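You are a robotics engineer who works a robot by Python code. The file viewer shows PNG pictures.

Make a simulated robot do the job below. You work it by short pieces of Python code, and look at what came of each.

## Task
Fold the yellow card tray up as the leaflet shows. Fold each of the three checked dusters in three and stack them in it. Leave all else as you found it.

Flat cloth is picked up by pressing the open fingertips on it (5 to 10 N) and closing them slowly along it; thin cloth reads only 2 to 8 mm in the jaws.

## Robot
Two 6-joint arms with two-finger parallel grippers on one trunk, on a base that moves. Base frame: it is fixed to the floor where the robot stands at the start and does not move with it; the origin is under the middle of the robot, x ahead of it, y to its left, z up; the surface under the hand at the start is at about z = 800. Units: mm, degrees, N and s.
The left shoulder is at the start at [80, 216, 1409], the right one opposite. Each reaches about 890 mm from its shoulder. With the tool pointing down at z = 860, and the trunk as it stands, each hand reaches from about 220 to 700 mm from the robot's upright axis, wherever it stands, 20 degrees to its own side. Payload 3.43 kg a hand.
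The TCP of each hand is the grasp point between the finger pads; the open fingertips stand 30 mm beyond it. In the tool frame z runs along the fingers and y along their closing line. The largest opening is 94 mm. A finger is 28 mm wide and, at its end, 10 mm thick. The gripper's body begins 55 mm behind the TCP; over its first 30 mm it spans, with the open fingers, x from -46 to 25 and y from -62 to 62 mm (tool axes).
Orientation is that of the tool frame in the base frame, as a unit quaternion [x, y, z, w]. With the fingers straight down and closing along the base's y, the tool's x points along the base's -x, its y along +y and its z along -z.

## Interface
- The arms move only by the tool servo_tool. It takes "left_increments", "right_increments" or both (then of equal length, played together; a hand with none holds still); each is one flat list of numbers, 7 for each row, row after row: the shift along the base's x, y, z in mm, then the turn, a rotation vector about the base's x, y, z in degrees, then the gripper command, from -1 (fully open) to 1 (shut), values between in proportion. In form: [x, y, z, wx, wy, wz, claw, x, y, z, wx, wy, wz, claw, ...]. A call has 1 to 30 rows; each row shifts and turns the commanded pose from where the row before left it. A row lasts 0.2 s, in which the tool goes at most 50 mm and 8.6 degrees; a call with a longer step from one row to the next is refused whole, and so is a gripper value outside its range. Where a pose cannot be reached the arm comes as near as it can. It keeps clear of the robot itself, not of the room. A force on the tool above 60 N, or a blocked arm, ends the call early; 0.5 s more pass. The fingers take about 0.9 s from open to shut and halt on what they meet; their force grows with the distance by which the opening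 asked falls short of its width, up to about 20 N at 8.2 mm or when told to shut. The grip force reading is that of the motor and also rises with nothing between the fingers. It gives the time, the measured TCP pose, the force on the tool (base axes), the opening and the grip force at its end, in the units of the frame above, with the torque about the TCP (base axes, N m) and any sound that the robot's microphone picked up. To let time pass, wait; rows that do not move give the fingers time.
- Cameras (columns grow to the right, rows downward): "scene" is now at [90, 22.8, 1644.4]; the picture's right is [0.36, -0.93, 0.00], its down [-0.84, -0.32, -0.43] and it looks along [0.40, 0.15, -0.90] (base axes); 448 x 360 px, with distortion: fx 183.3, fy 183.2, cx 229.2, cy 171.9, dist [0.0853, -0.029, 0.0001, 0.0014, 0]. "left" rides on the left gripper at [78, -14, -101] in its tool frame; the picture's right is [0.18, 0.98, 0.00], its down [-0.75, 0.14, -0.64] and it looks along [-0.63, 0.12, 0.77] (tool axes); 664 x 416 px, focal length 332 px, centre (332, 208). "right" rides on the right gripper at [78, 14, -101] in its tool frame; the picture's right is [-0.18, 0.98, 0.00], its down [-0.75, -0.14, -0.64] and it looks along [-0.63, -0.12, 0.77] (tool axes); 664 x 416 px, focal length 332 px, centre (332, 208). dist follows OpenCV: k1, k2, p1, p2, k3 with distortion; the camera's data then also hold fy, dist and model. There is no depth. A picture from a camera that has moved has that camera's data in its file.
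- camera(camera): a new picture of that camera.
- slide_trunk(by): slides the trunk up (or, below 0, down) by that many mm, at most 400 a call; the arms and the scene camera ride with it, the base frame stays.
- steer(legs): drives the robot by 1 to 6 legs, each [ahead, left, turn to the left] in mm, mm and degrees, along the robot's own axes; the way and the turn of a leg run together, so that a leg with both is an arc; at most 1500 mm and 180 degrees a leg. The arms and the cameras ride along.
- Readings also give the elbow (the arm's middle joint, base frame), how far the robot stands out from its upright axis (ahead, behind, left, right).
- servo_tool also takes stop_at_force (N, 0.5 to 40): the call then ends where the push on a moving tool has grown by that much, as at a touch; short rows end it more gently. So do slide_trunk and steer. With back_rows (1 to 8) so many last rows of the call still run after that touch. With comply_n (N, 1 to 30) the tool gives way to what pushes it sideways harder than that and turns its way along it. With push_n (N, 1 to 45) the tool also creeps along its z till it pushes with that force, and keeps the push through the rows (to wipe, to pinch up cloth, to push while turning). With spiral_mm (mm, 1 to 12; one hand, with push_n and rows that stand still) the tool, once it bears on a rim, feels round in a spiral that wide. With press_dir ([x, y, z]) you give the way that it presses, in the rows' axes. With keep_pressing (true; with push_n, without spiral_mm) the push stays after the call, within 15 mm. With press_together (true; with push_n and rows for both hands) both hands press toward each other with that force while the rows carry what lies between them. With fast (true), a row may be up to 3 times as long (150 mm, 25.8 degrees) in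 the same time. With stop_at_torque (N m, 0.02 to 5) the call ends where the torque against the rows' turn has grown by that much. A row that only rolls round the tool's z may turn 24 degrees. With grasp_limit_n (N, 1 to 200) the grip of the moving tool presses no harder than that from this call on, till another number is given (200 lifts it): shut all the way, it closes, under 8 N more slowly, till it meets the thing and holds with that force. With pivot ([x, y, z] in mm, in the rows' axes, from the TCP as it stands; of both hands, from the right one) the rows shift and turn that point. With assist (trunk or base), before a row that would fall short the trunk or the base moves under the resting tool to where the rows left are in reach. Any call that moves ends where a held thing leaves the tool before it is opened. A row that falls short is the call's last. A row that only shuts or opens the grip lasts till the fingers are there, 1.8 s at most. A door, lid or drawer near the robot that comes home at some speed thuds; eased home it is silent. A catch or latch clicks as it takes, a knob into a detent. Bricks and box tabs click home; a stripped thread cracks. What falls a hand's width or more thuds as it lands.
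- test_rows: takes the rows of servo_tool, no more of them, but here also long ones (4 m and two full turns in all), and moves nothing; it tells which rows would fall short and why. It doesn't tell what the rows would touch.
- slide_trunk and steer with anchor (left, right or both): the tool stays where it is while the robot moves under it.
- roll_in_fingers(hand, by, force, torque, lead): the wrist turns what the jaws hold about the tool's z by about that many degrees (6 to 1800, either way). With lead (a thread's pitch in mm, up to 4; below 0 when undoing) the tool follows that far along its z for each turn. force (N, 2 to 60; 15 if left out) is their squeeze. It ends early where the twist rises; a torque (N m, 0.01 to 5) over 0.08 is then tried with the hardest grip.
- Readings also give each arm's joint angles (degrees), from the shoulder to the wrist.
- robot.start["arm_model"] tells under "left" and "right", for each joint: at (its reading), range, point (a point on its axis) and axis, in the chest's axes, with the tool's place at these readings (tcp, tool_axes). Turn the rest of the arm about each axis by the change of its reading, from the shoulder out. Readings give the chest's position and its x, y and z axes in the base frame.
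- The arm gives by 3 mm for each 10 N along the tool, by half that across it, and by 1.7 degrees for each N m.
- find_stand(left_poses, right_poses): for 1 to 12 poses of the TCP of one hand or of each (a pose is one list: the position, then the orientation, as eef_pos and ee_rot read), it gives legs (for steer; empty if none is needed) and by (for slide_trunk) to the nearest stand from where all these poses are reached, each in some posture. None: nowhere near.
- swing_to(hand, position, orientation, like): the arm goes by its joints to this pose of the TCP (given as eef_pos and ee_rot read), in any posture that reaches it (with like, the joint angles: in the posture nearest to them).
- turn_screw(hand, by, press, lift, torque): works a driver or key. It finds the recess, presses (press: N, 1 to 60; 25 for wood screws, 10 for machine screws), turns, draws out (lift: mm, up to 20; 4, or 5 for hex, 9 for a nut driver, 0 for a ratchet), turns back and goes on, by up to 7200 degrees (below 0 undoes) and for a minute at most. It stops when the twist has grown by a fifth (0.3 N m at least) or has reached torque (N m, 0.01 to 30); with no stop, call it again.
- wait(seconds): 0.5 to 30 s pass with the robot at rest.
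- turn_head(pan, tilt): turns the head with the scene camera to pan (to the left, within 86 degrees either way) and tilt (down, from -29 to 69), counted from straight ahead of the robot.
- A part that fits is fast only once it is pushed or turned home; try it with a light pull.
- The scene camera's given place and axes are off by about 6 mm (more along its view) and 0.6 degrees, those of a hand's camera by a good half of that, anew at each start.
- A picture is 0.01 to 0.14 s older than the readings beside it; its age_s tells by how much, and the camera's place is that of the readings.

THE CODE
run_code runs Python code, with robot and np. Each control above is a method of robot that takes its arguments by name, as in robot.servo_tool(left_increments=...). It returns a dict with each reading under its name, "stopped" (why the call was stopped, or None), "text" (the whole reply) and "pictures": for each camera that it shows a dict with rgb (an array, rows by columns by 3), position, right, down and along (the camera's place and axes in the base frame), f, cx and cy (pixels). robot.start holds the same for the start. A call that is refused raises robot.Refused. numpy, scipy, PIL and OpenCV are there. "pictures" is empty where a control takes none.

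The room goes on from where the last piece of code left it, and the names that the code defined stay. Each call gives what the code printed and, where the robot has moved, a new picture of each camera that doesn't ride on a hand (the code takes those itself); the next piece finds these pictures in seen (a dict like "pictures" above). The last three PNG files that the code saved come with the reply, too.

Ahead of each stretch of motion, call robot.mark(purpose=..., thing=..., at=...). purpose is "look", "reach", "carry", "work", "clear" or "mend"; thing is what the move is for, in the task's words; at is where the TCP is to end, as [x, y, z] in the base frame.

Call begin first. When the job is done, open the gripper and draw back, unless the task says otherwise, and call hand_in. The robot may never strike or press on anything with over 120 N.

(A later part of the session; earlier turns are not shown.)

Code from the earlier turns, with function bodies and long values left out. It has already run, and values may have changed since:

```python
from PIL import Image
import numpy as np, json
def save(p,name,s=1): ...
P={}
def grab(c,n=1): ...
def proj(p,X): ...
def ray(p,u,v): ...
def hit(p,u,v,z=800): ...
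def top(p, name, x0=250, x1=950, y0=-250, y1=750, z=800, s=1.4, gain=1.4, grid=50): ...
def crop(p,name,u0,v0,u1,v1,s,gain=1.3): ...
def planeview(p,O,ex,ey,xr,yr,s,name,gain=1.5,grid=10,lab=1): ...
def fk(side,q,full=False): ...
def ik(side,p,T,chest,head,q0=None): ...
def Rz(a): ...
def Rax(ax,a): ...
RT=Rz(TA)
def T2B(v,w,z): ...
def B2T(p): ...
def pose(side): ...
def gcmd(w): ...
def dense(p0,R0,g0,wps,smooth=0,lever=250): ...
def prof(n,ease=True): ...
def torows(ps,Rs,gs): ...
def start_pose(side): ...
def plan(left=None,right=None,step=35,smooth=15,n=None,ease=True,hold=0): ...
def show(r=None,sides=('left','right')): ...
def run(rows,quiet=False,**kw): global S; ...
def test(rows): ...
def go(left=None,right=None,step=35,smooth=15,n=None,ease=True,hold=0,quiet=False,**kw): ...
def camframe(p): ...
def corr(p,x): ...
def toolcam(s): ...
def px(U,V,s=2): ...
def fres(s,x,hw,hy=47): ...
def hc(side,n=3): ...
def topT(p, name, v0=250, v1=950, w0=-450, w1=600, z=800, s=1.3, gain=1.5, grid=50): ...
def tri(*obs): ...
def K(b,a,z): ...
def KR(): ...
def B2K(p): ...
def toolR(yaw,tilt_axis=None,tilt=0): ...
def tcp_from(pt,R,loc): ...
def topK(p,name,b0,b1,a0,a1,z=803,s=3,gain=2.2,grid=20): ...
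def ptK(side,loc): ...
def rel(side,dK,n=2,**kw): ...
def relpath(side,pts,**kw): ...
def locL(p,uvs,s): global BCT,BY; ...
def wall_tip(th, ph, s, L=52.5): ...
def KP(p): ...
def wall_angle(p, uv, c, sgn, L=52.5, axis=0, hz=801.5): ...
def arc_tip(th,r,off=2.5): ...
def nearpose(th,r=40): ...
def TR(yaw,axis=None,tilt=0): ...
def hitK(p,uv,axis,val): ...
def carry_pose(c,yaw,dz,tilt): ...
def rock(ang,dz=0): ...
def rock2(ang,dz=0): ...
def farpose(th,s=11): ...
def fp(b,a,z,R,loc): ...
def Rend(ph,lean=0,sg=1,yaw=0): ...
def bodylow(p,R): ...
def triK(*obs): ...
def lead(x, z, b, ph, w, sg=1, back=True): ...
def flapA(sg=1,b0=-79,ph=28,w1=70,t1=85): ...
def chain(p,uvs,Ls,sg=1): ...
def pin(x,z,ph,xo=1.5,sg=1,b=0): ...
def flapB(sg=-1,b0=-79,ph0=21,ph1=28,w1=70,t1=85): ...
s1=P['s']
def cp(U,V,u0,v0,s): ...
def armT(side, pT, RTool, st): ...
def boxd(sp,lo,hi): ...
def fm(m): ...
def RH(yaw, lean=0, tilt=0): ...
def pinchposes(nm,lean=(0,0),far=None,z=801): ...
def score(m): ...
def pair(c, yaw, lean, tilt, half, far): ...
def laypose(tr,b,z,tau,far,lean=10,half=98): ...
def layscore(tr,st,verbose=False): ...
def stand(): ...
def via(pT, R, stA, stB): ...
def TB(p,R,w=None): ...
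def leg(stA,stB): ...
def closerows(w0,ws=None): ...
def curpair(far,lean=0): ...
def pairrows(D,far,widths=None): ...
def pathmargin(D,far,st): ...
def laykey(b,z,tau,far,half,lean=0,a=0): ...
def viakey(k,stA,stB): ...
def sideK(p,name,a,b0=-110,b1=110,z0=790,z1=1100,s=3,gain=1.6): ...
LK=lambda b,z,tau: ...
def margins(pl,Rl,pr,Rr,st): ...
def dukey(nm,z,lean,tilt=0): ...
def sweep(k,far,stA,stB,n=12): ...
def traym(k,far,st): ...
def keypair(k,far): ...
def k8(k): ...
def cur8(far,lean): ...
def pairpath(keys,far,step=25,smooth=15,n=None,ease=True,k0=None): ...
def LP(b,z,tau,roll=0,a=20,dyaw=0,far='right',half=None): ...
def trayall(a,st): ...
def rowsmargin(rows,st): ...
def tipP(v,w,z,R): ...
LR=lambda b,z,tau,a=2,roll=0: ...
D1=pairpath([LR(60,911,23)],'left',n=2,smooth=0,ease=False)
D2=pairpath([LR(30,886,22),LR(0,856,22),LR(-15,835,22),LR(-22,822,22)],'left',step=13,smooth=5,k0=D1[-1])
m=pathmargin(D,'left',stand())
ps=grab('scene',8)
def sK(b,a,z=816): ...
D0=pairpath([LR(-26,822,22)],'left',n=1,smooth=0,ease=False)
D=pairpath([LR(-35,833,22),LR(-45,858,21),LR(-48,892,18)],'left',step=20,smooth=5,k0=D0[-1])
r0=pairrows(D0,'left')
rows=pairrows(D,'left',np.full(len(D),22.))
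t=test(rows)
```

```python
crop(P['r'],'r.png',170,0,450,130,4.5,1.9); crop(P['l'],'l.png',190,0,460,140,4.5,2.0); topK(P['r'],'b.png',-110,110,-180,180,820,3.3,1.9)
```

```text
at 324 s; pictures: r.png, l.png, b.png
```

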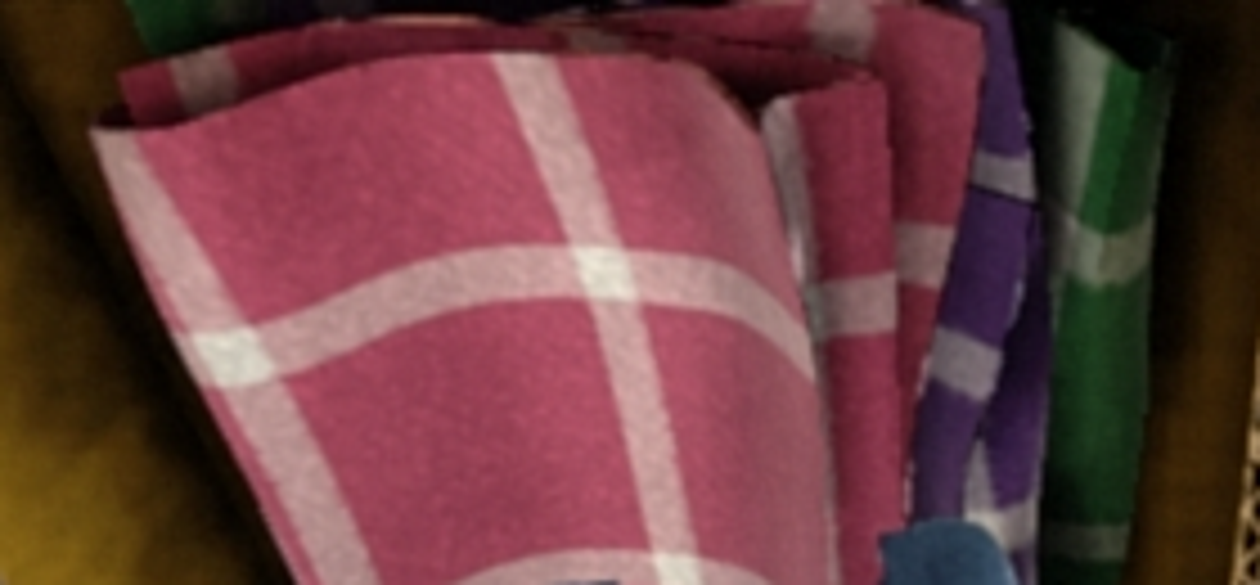

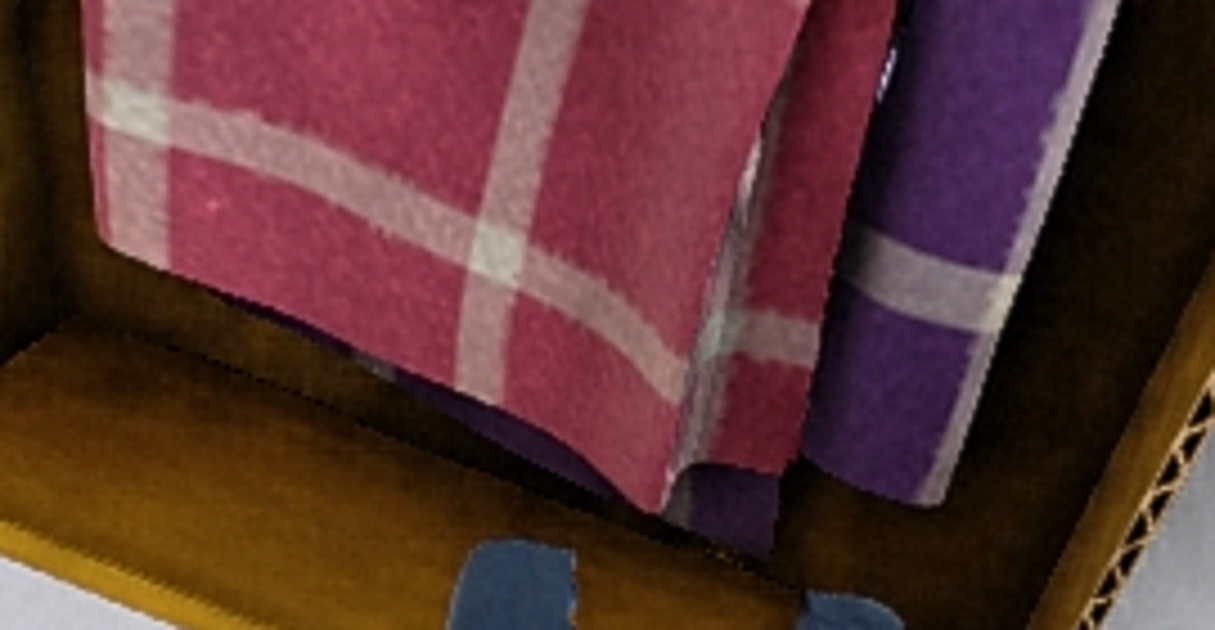

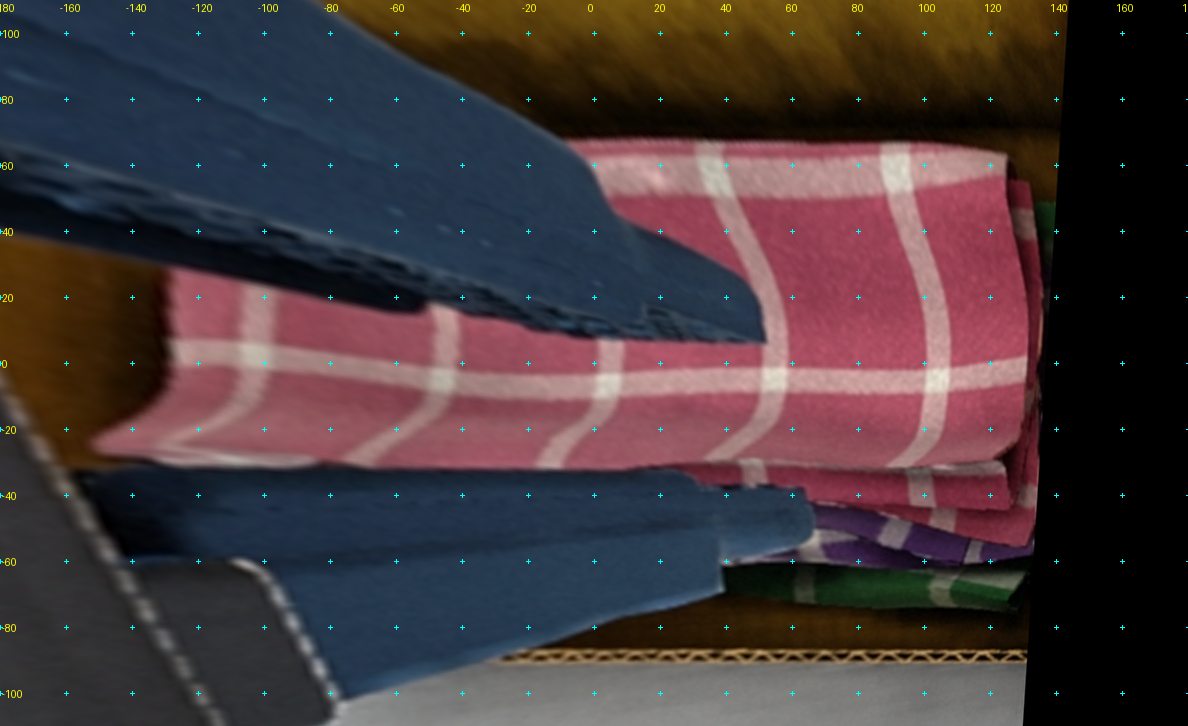

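```python
crop(P['r'],'r.png',300,160,400,290,8,1.8)
for nm,l_,r_ in [('x5 l4',(480,90),(552,388)),('left edge l4',(473,141),(555,405)),('fin left end',(537,181),(597,427))]:
    print(nm,triK((P['l'],px(*l_,1.6)),(P['r'],px(*r_,1.6))))
for z in (812,816,820,824):
    a=[hitK(P['r'],px(*uv,1.6),2,z) for uv in [(487,98),(513,204),(535,282),(547,339),(552,388)]]
    print(z,[x[:2].tolist() for x in a],round(abs(a[-1][1]-a[0][1])/4,1))
```

```text
x5 l4 (array([  5.1, 111.3, 815.8]), 1.63)
left edge l4 (array([  5.7, 134.2, 816.5]), 1.33)
fin left end (array([-28.1, 132.9, 828.5]), 1.09)
812 [[-1.1, -99.0], [-0.7, -47.5], [-1.9, 5.4], [-0.4, 57.6], [5.3, 117.5]] 54.1
816 [[-3.1, -101.3], [-2.7, -51.0], [-3.9, 0.8], [-2.4, 51.8], [3.2, 110.3]] 52.9
820 [[-5.1, -103.6], [-4.7, -54.5], [-5.9, -3.9], [-4.4, 45.9], [1.1, 103.1]] 51.7
824 [[-7.1, -105.9], [-6.7, -58.0], [-7.8, -8.6], [-6.4, 40.1], [-1.1, 96.0]] 50.5
at 324 s; pictures: r.png
```

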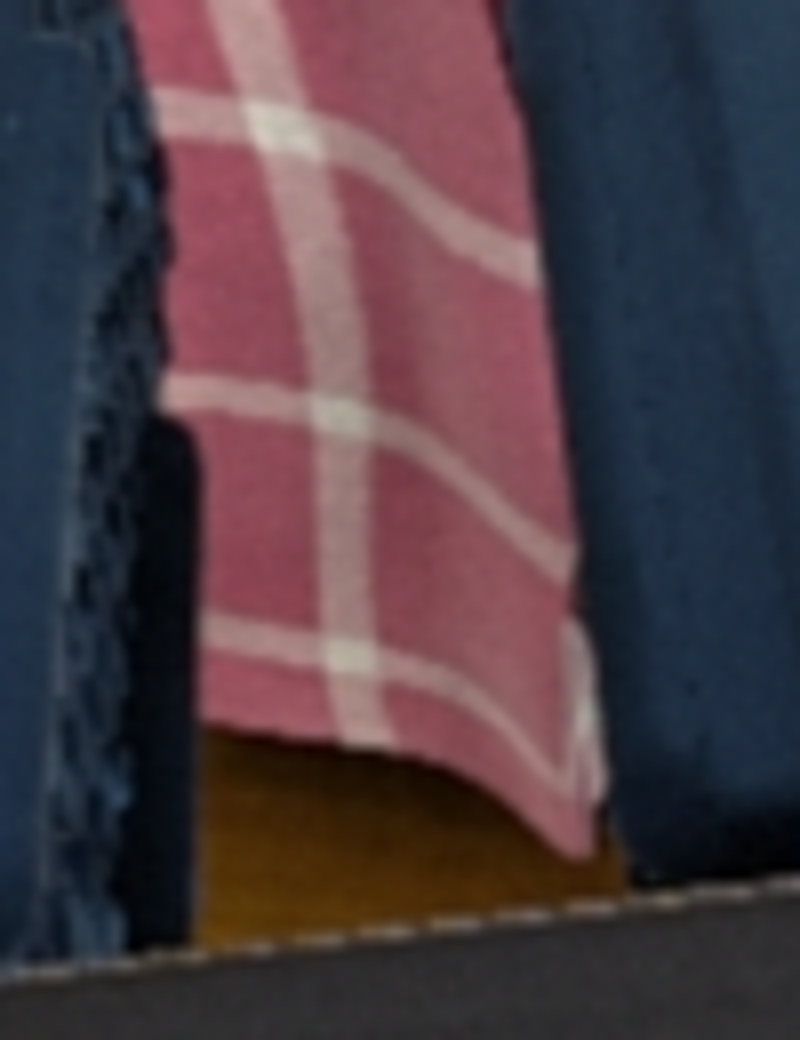

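```python
st=stand(); pl,Rl=pose('left'); pr,Rr=pose('right')
Rle=RH(55,12,-22); Rre=RH(60,12,-20)
el=tipP(470,300,945,Rle); er=tipP(330,-235,950,Rre)
rows=plan(left=[(pl+RT@np.array([0,25,35]),Rl,40),TB(el,Rle,94)],right=[(pr+RT@np.array([-8,-12,35]),Rr,40),TB(er,Rre,94)],step=32,smooth=20)
m=rowsmargin(rows,st); print(fm(m)); t=test(rows)
if 'every row' in t['text'] and score(m)>0 and m['tray']>10:
    robot.mark(purpose='clear',thing='yellow card tray with the dusters (draw back)',at=[float(x) for x in RT@el])
    run(rows)
    P['r']=hc('right'); P['l']=hc('left'); P['s']=grab('scene',12)
    crop(P['s'],'s.png',0,0,448,360,2.5,1.5); topK(P['s'],'a.png',-130,150,-200,200,820,3,2.0); crop(P['r'],'r.png',0,0,664,416,1.6,1.6)
```

```text
arm=62 reach=178 q6=53 q4=61 shelf=215 table=256 wall=97 box=253 torso=1 tray=40
11 rows: every row is in reach
left T [457.  300.8 971.6] tip [469.7 299.6 944.5] F [ 0.4 -0.8 -0.3] w 91.8 gf 0.0 q [14.6, -33.3, 0.0, 126.7, -3.0, -68.3, 70.5]
right T [ 318.5 -235.5  977.9] tip [ 330.3 -235.2  950.3] F [ 0.5 -0.4  0.5] w 91.4 gf 0.0 q [15.7, -10.4, 0.0, 112.6, 16.1, -85.5, -103.8]
clock: 326.2 | left joints allow a turn about the tool's z of: [240.0, -100.0] | right joints allow a turn about the tool's z of: [270.0, -60.0] | stopped: None
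at 326 s; pictures: scene, s.png, a.png, r.png
```

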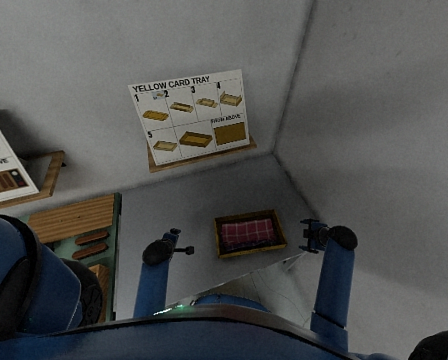

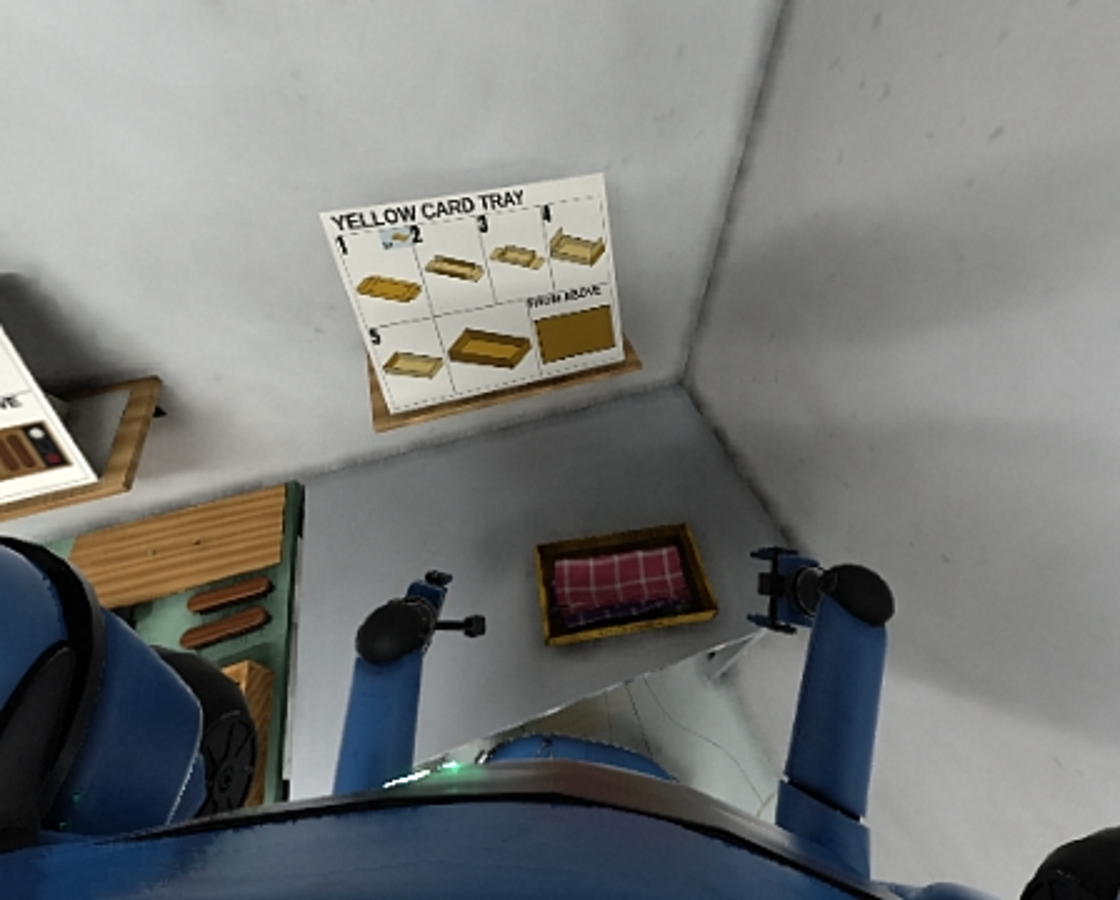

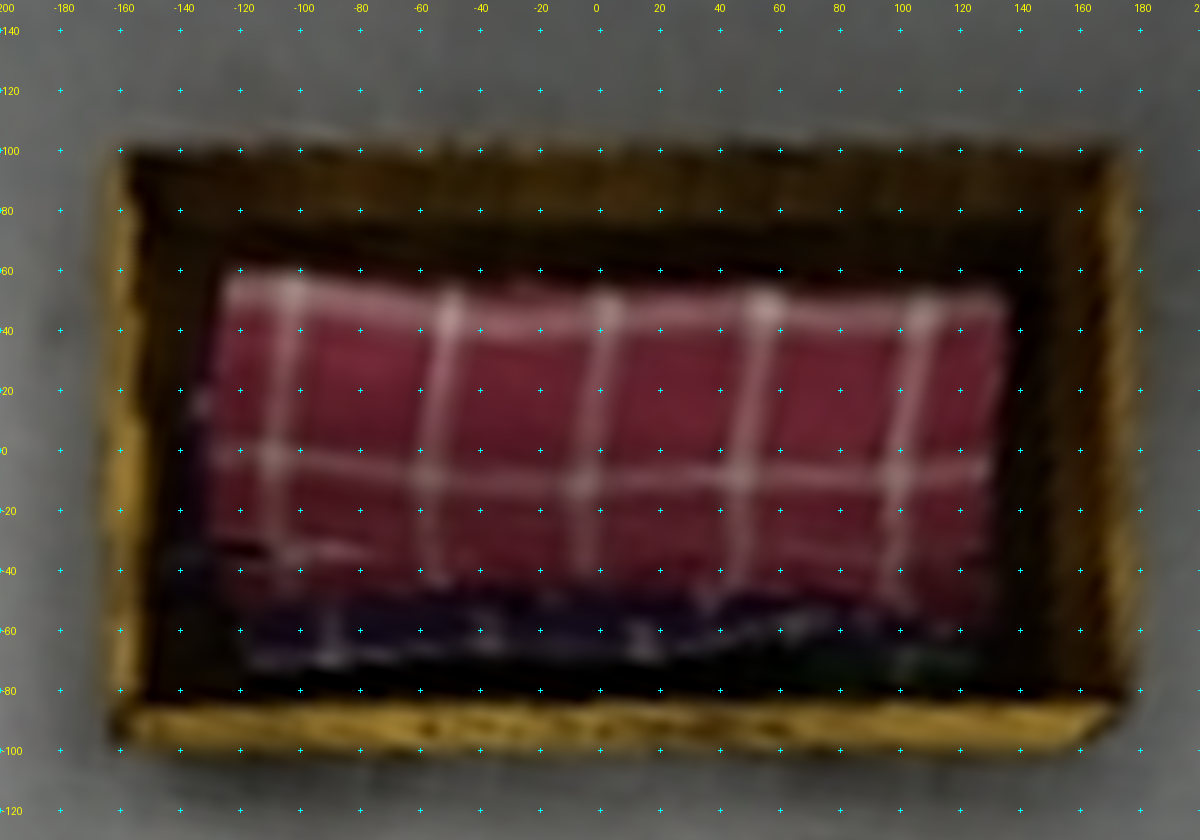

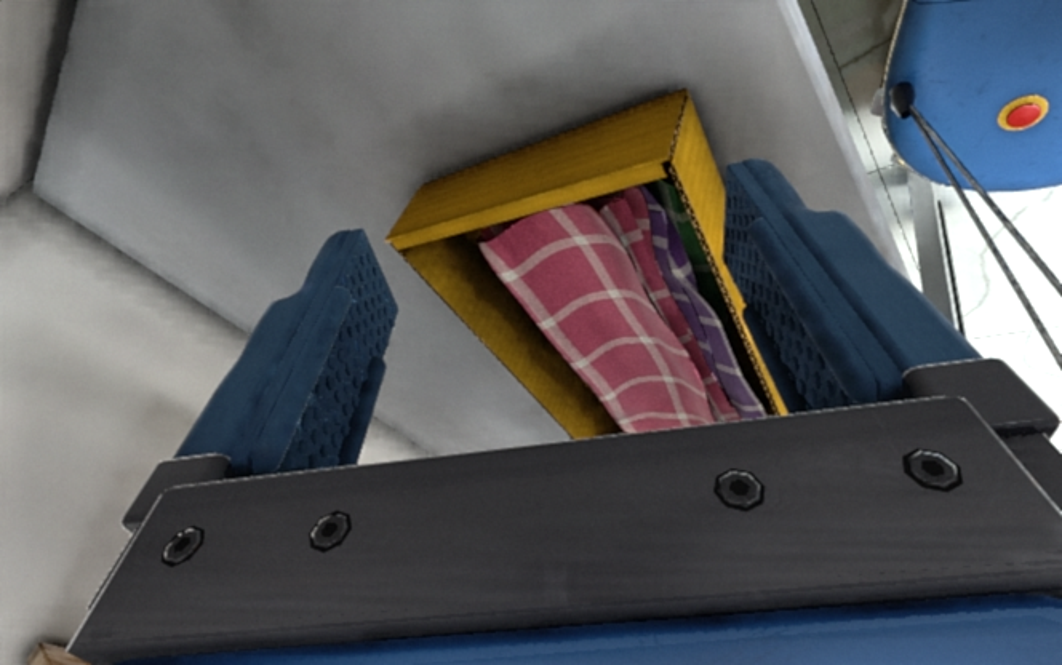

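```python
s2_=P['s']
a=np.asarray(Image.open(topT(s1,'t1.png',300,950,560,1000,800,1.0,1.4) and 't1.png' or 't1.png')) if False else None
topT(s1,'t1.png',300,950,560,900,805,1.2,1.4); topT(s2_,'t2.png',300,950,560,900,805,1.2,1.4)
for p,n in ((s1,'t3.png'),(s2_,'t4.png')): planeview(p,T2B(715,0,0),-RT[:,1],np.array([0,0,1.]),(-380,220),(1100,1400),1.2,n,1.2,50)
i=[Image.open(f).convert('RGB') for f in ('t1.png','t2.png','t3.png','t4.png')]
W=Image.new('RGB',(i[0].width*2+i[2].width,i[0].height)); W.paste(i[0],(0,0)); W.paste(i[1],(i[0].width,0)); W.paste(i[2],(i[0].width*2,0)); W.paste(i[3],(i[0].width*2,i[2].height+10))
import os
for f in ('t1.png','t2.png','t3.png','t4.png'): os.remove(f)
W.save('cmp.png')
```

```text
at 326 s; pictures: cmp.png
```

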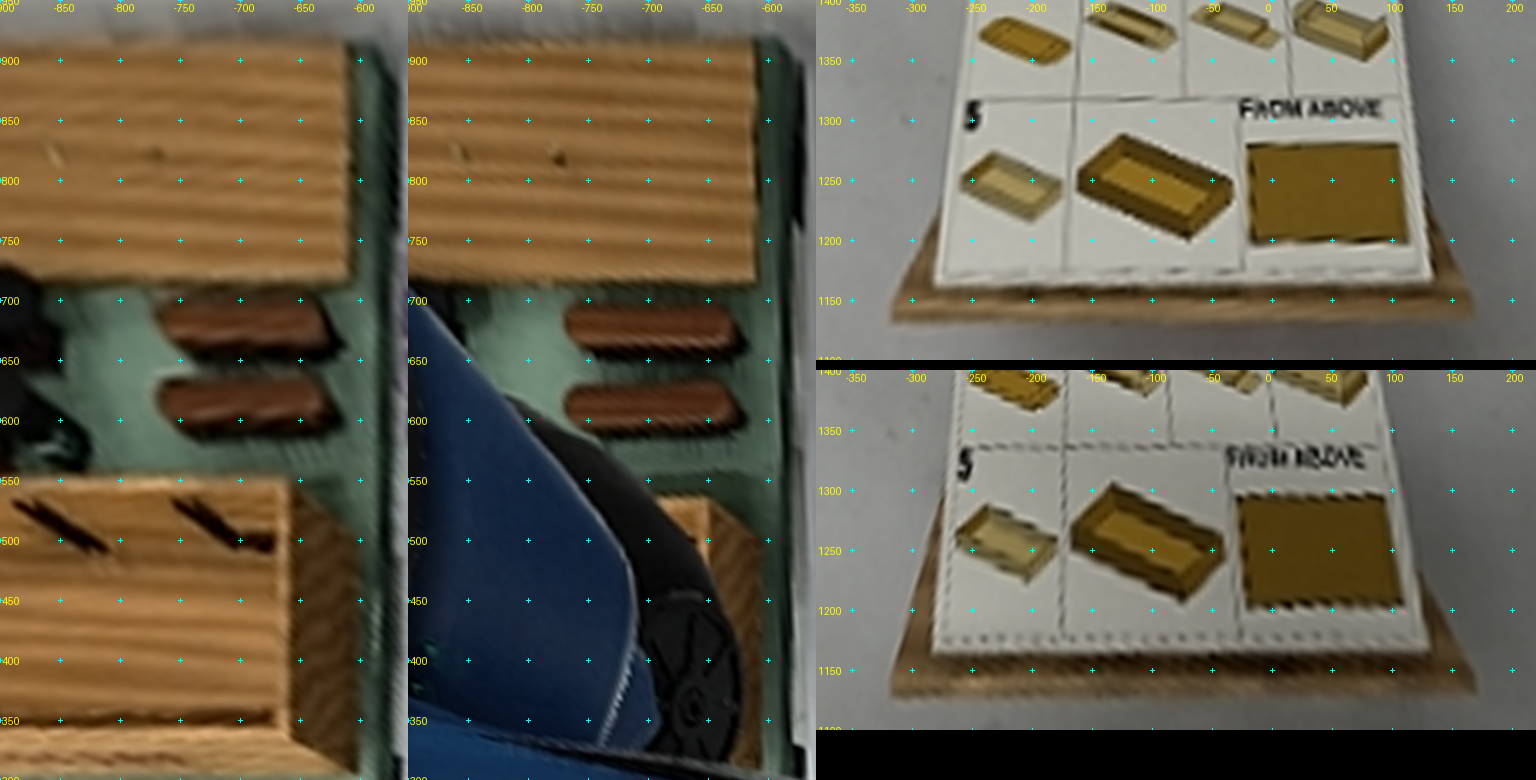

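Request:
hand_in()

```text
Handed in.
```

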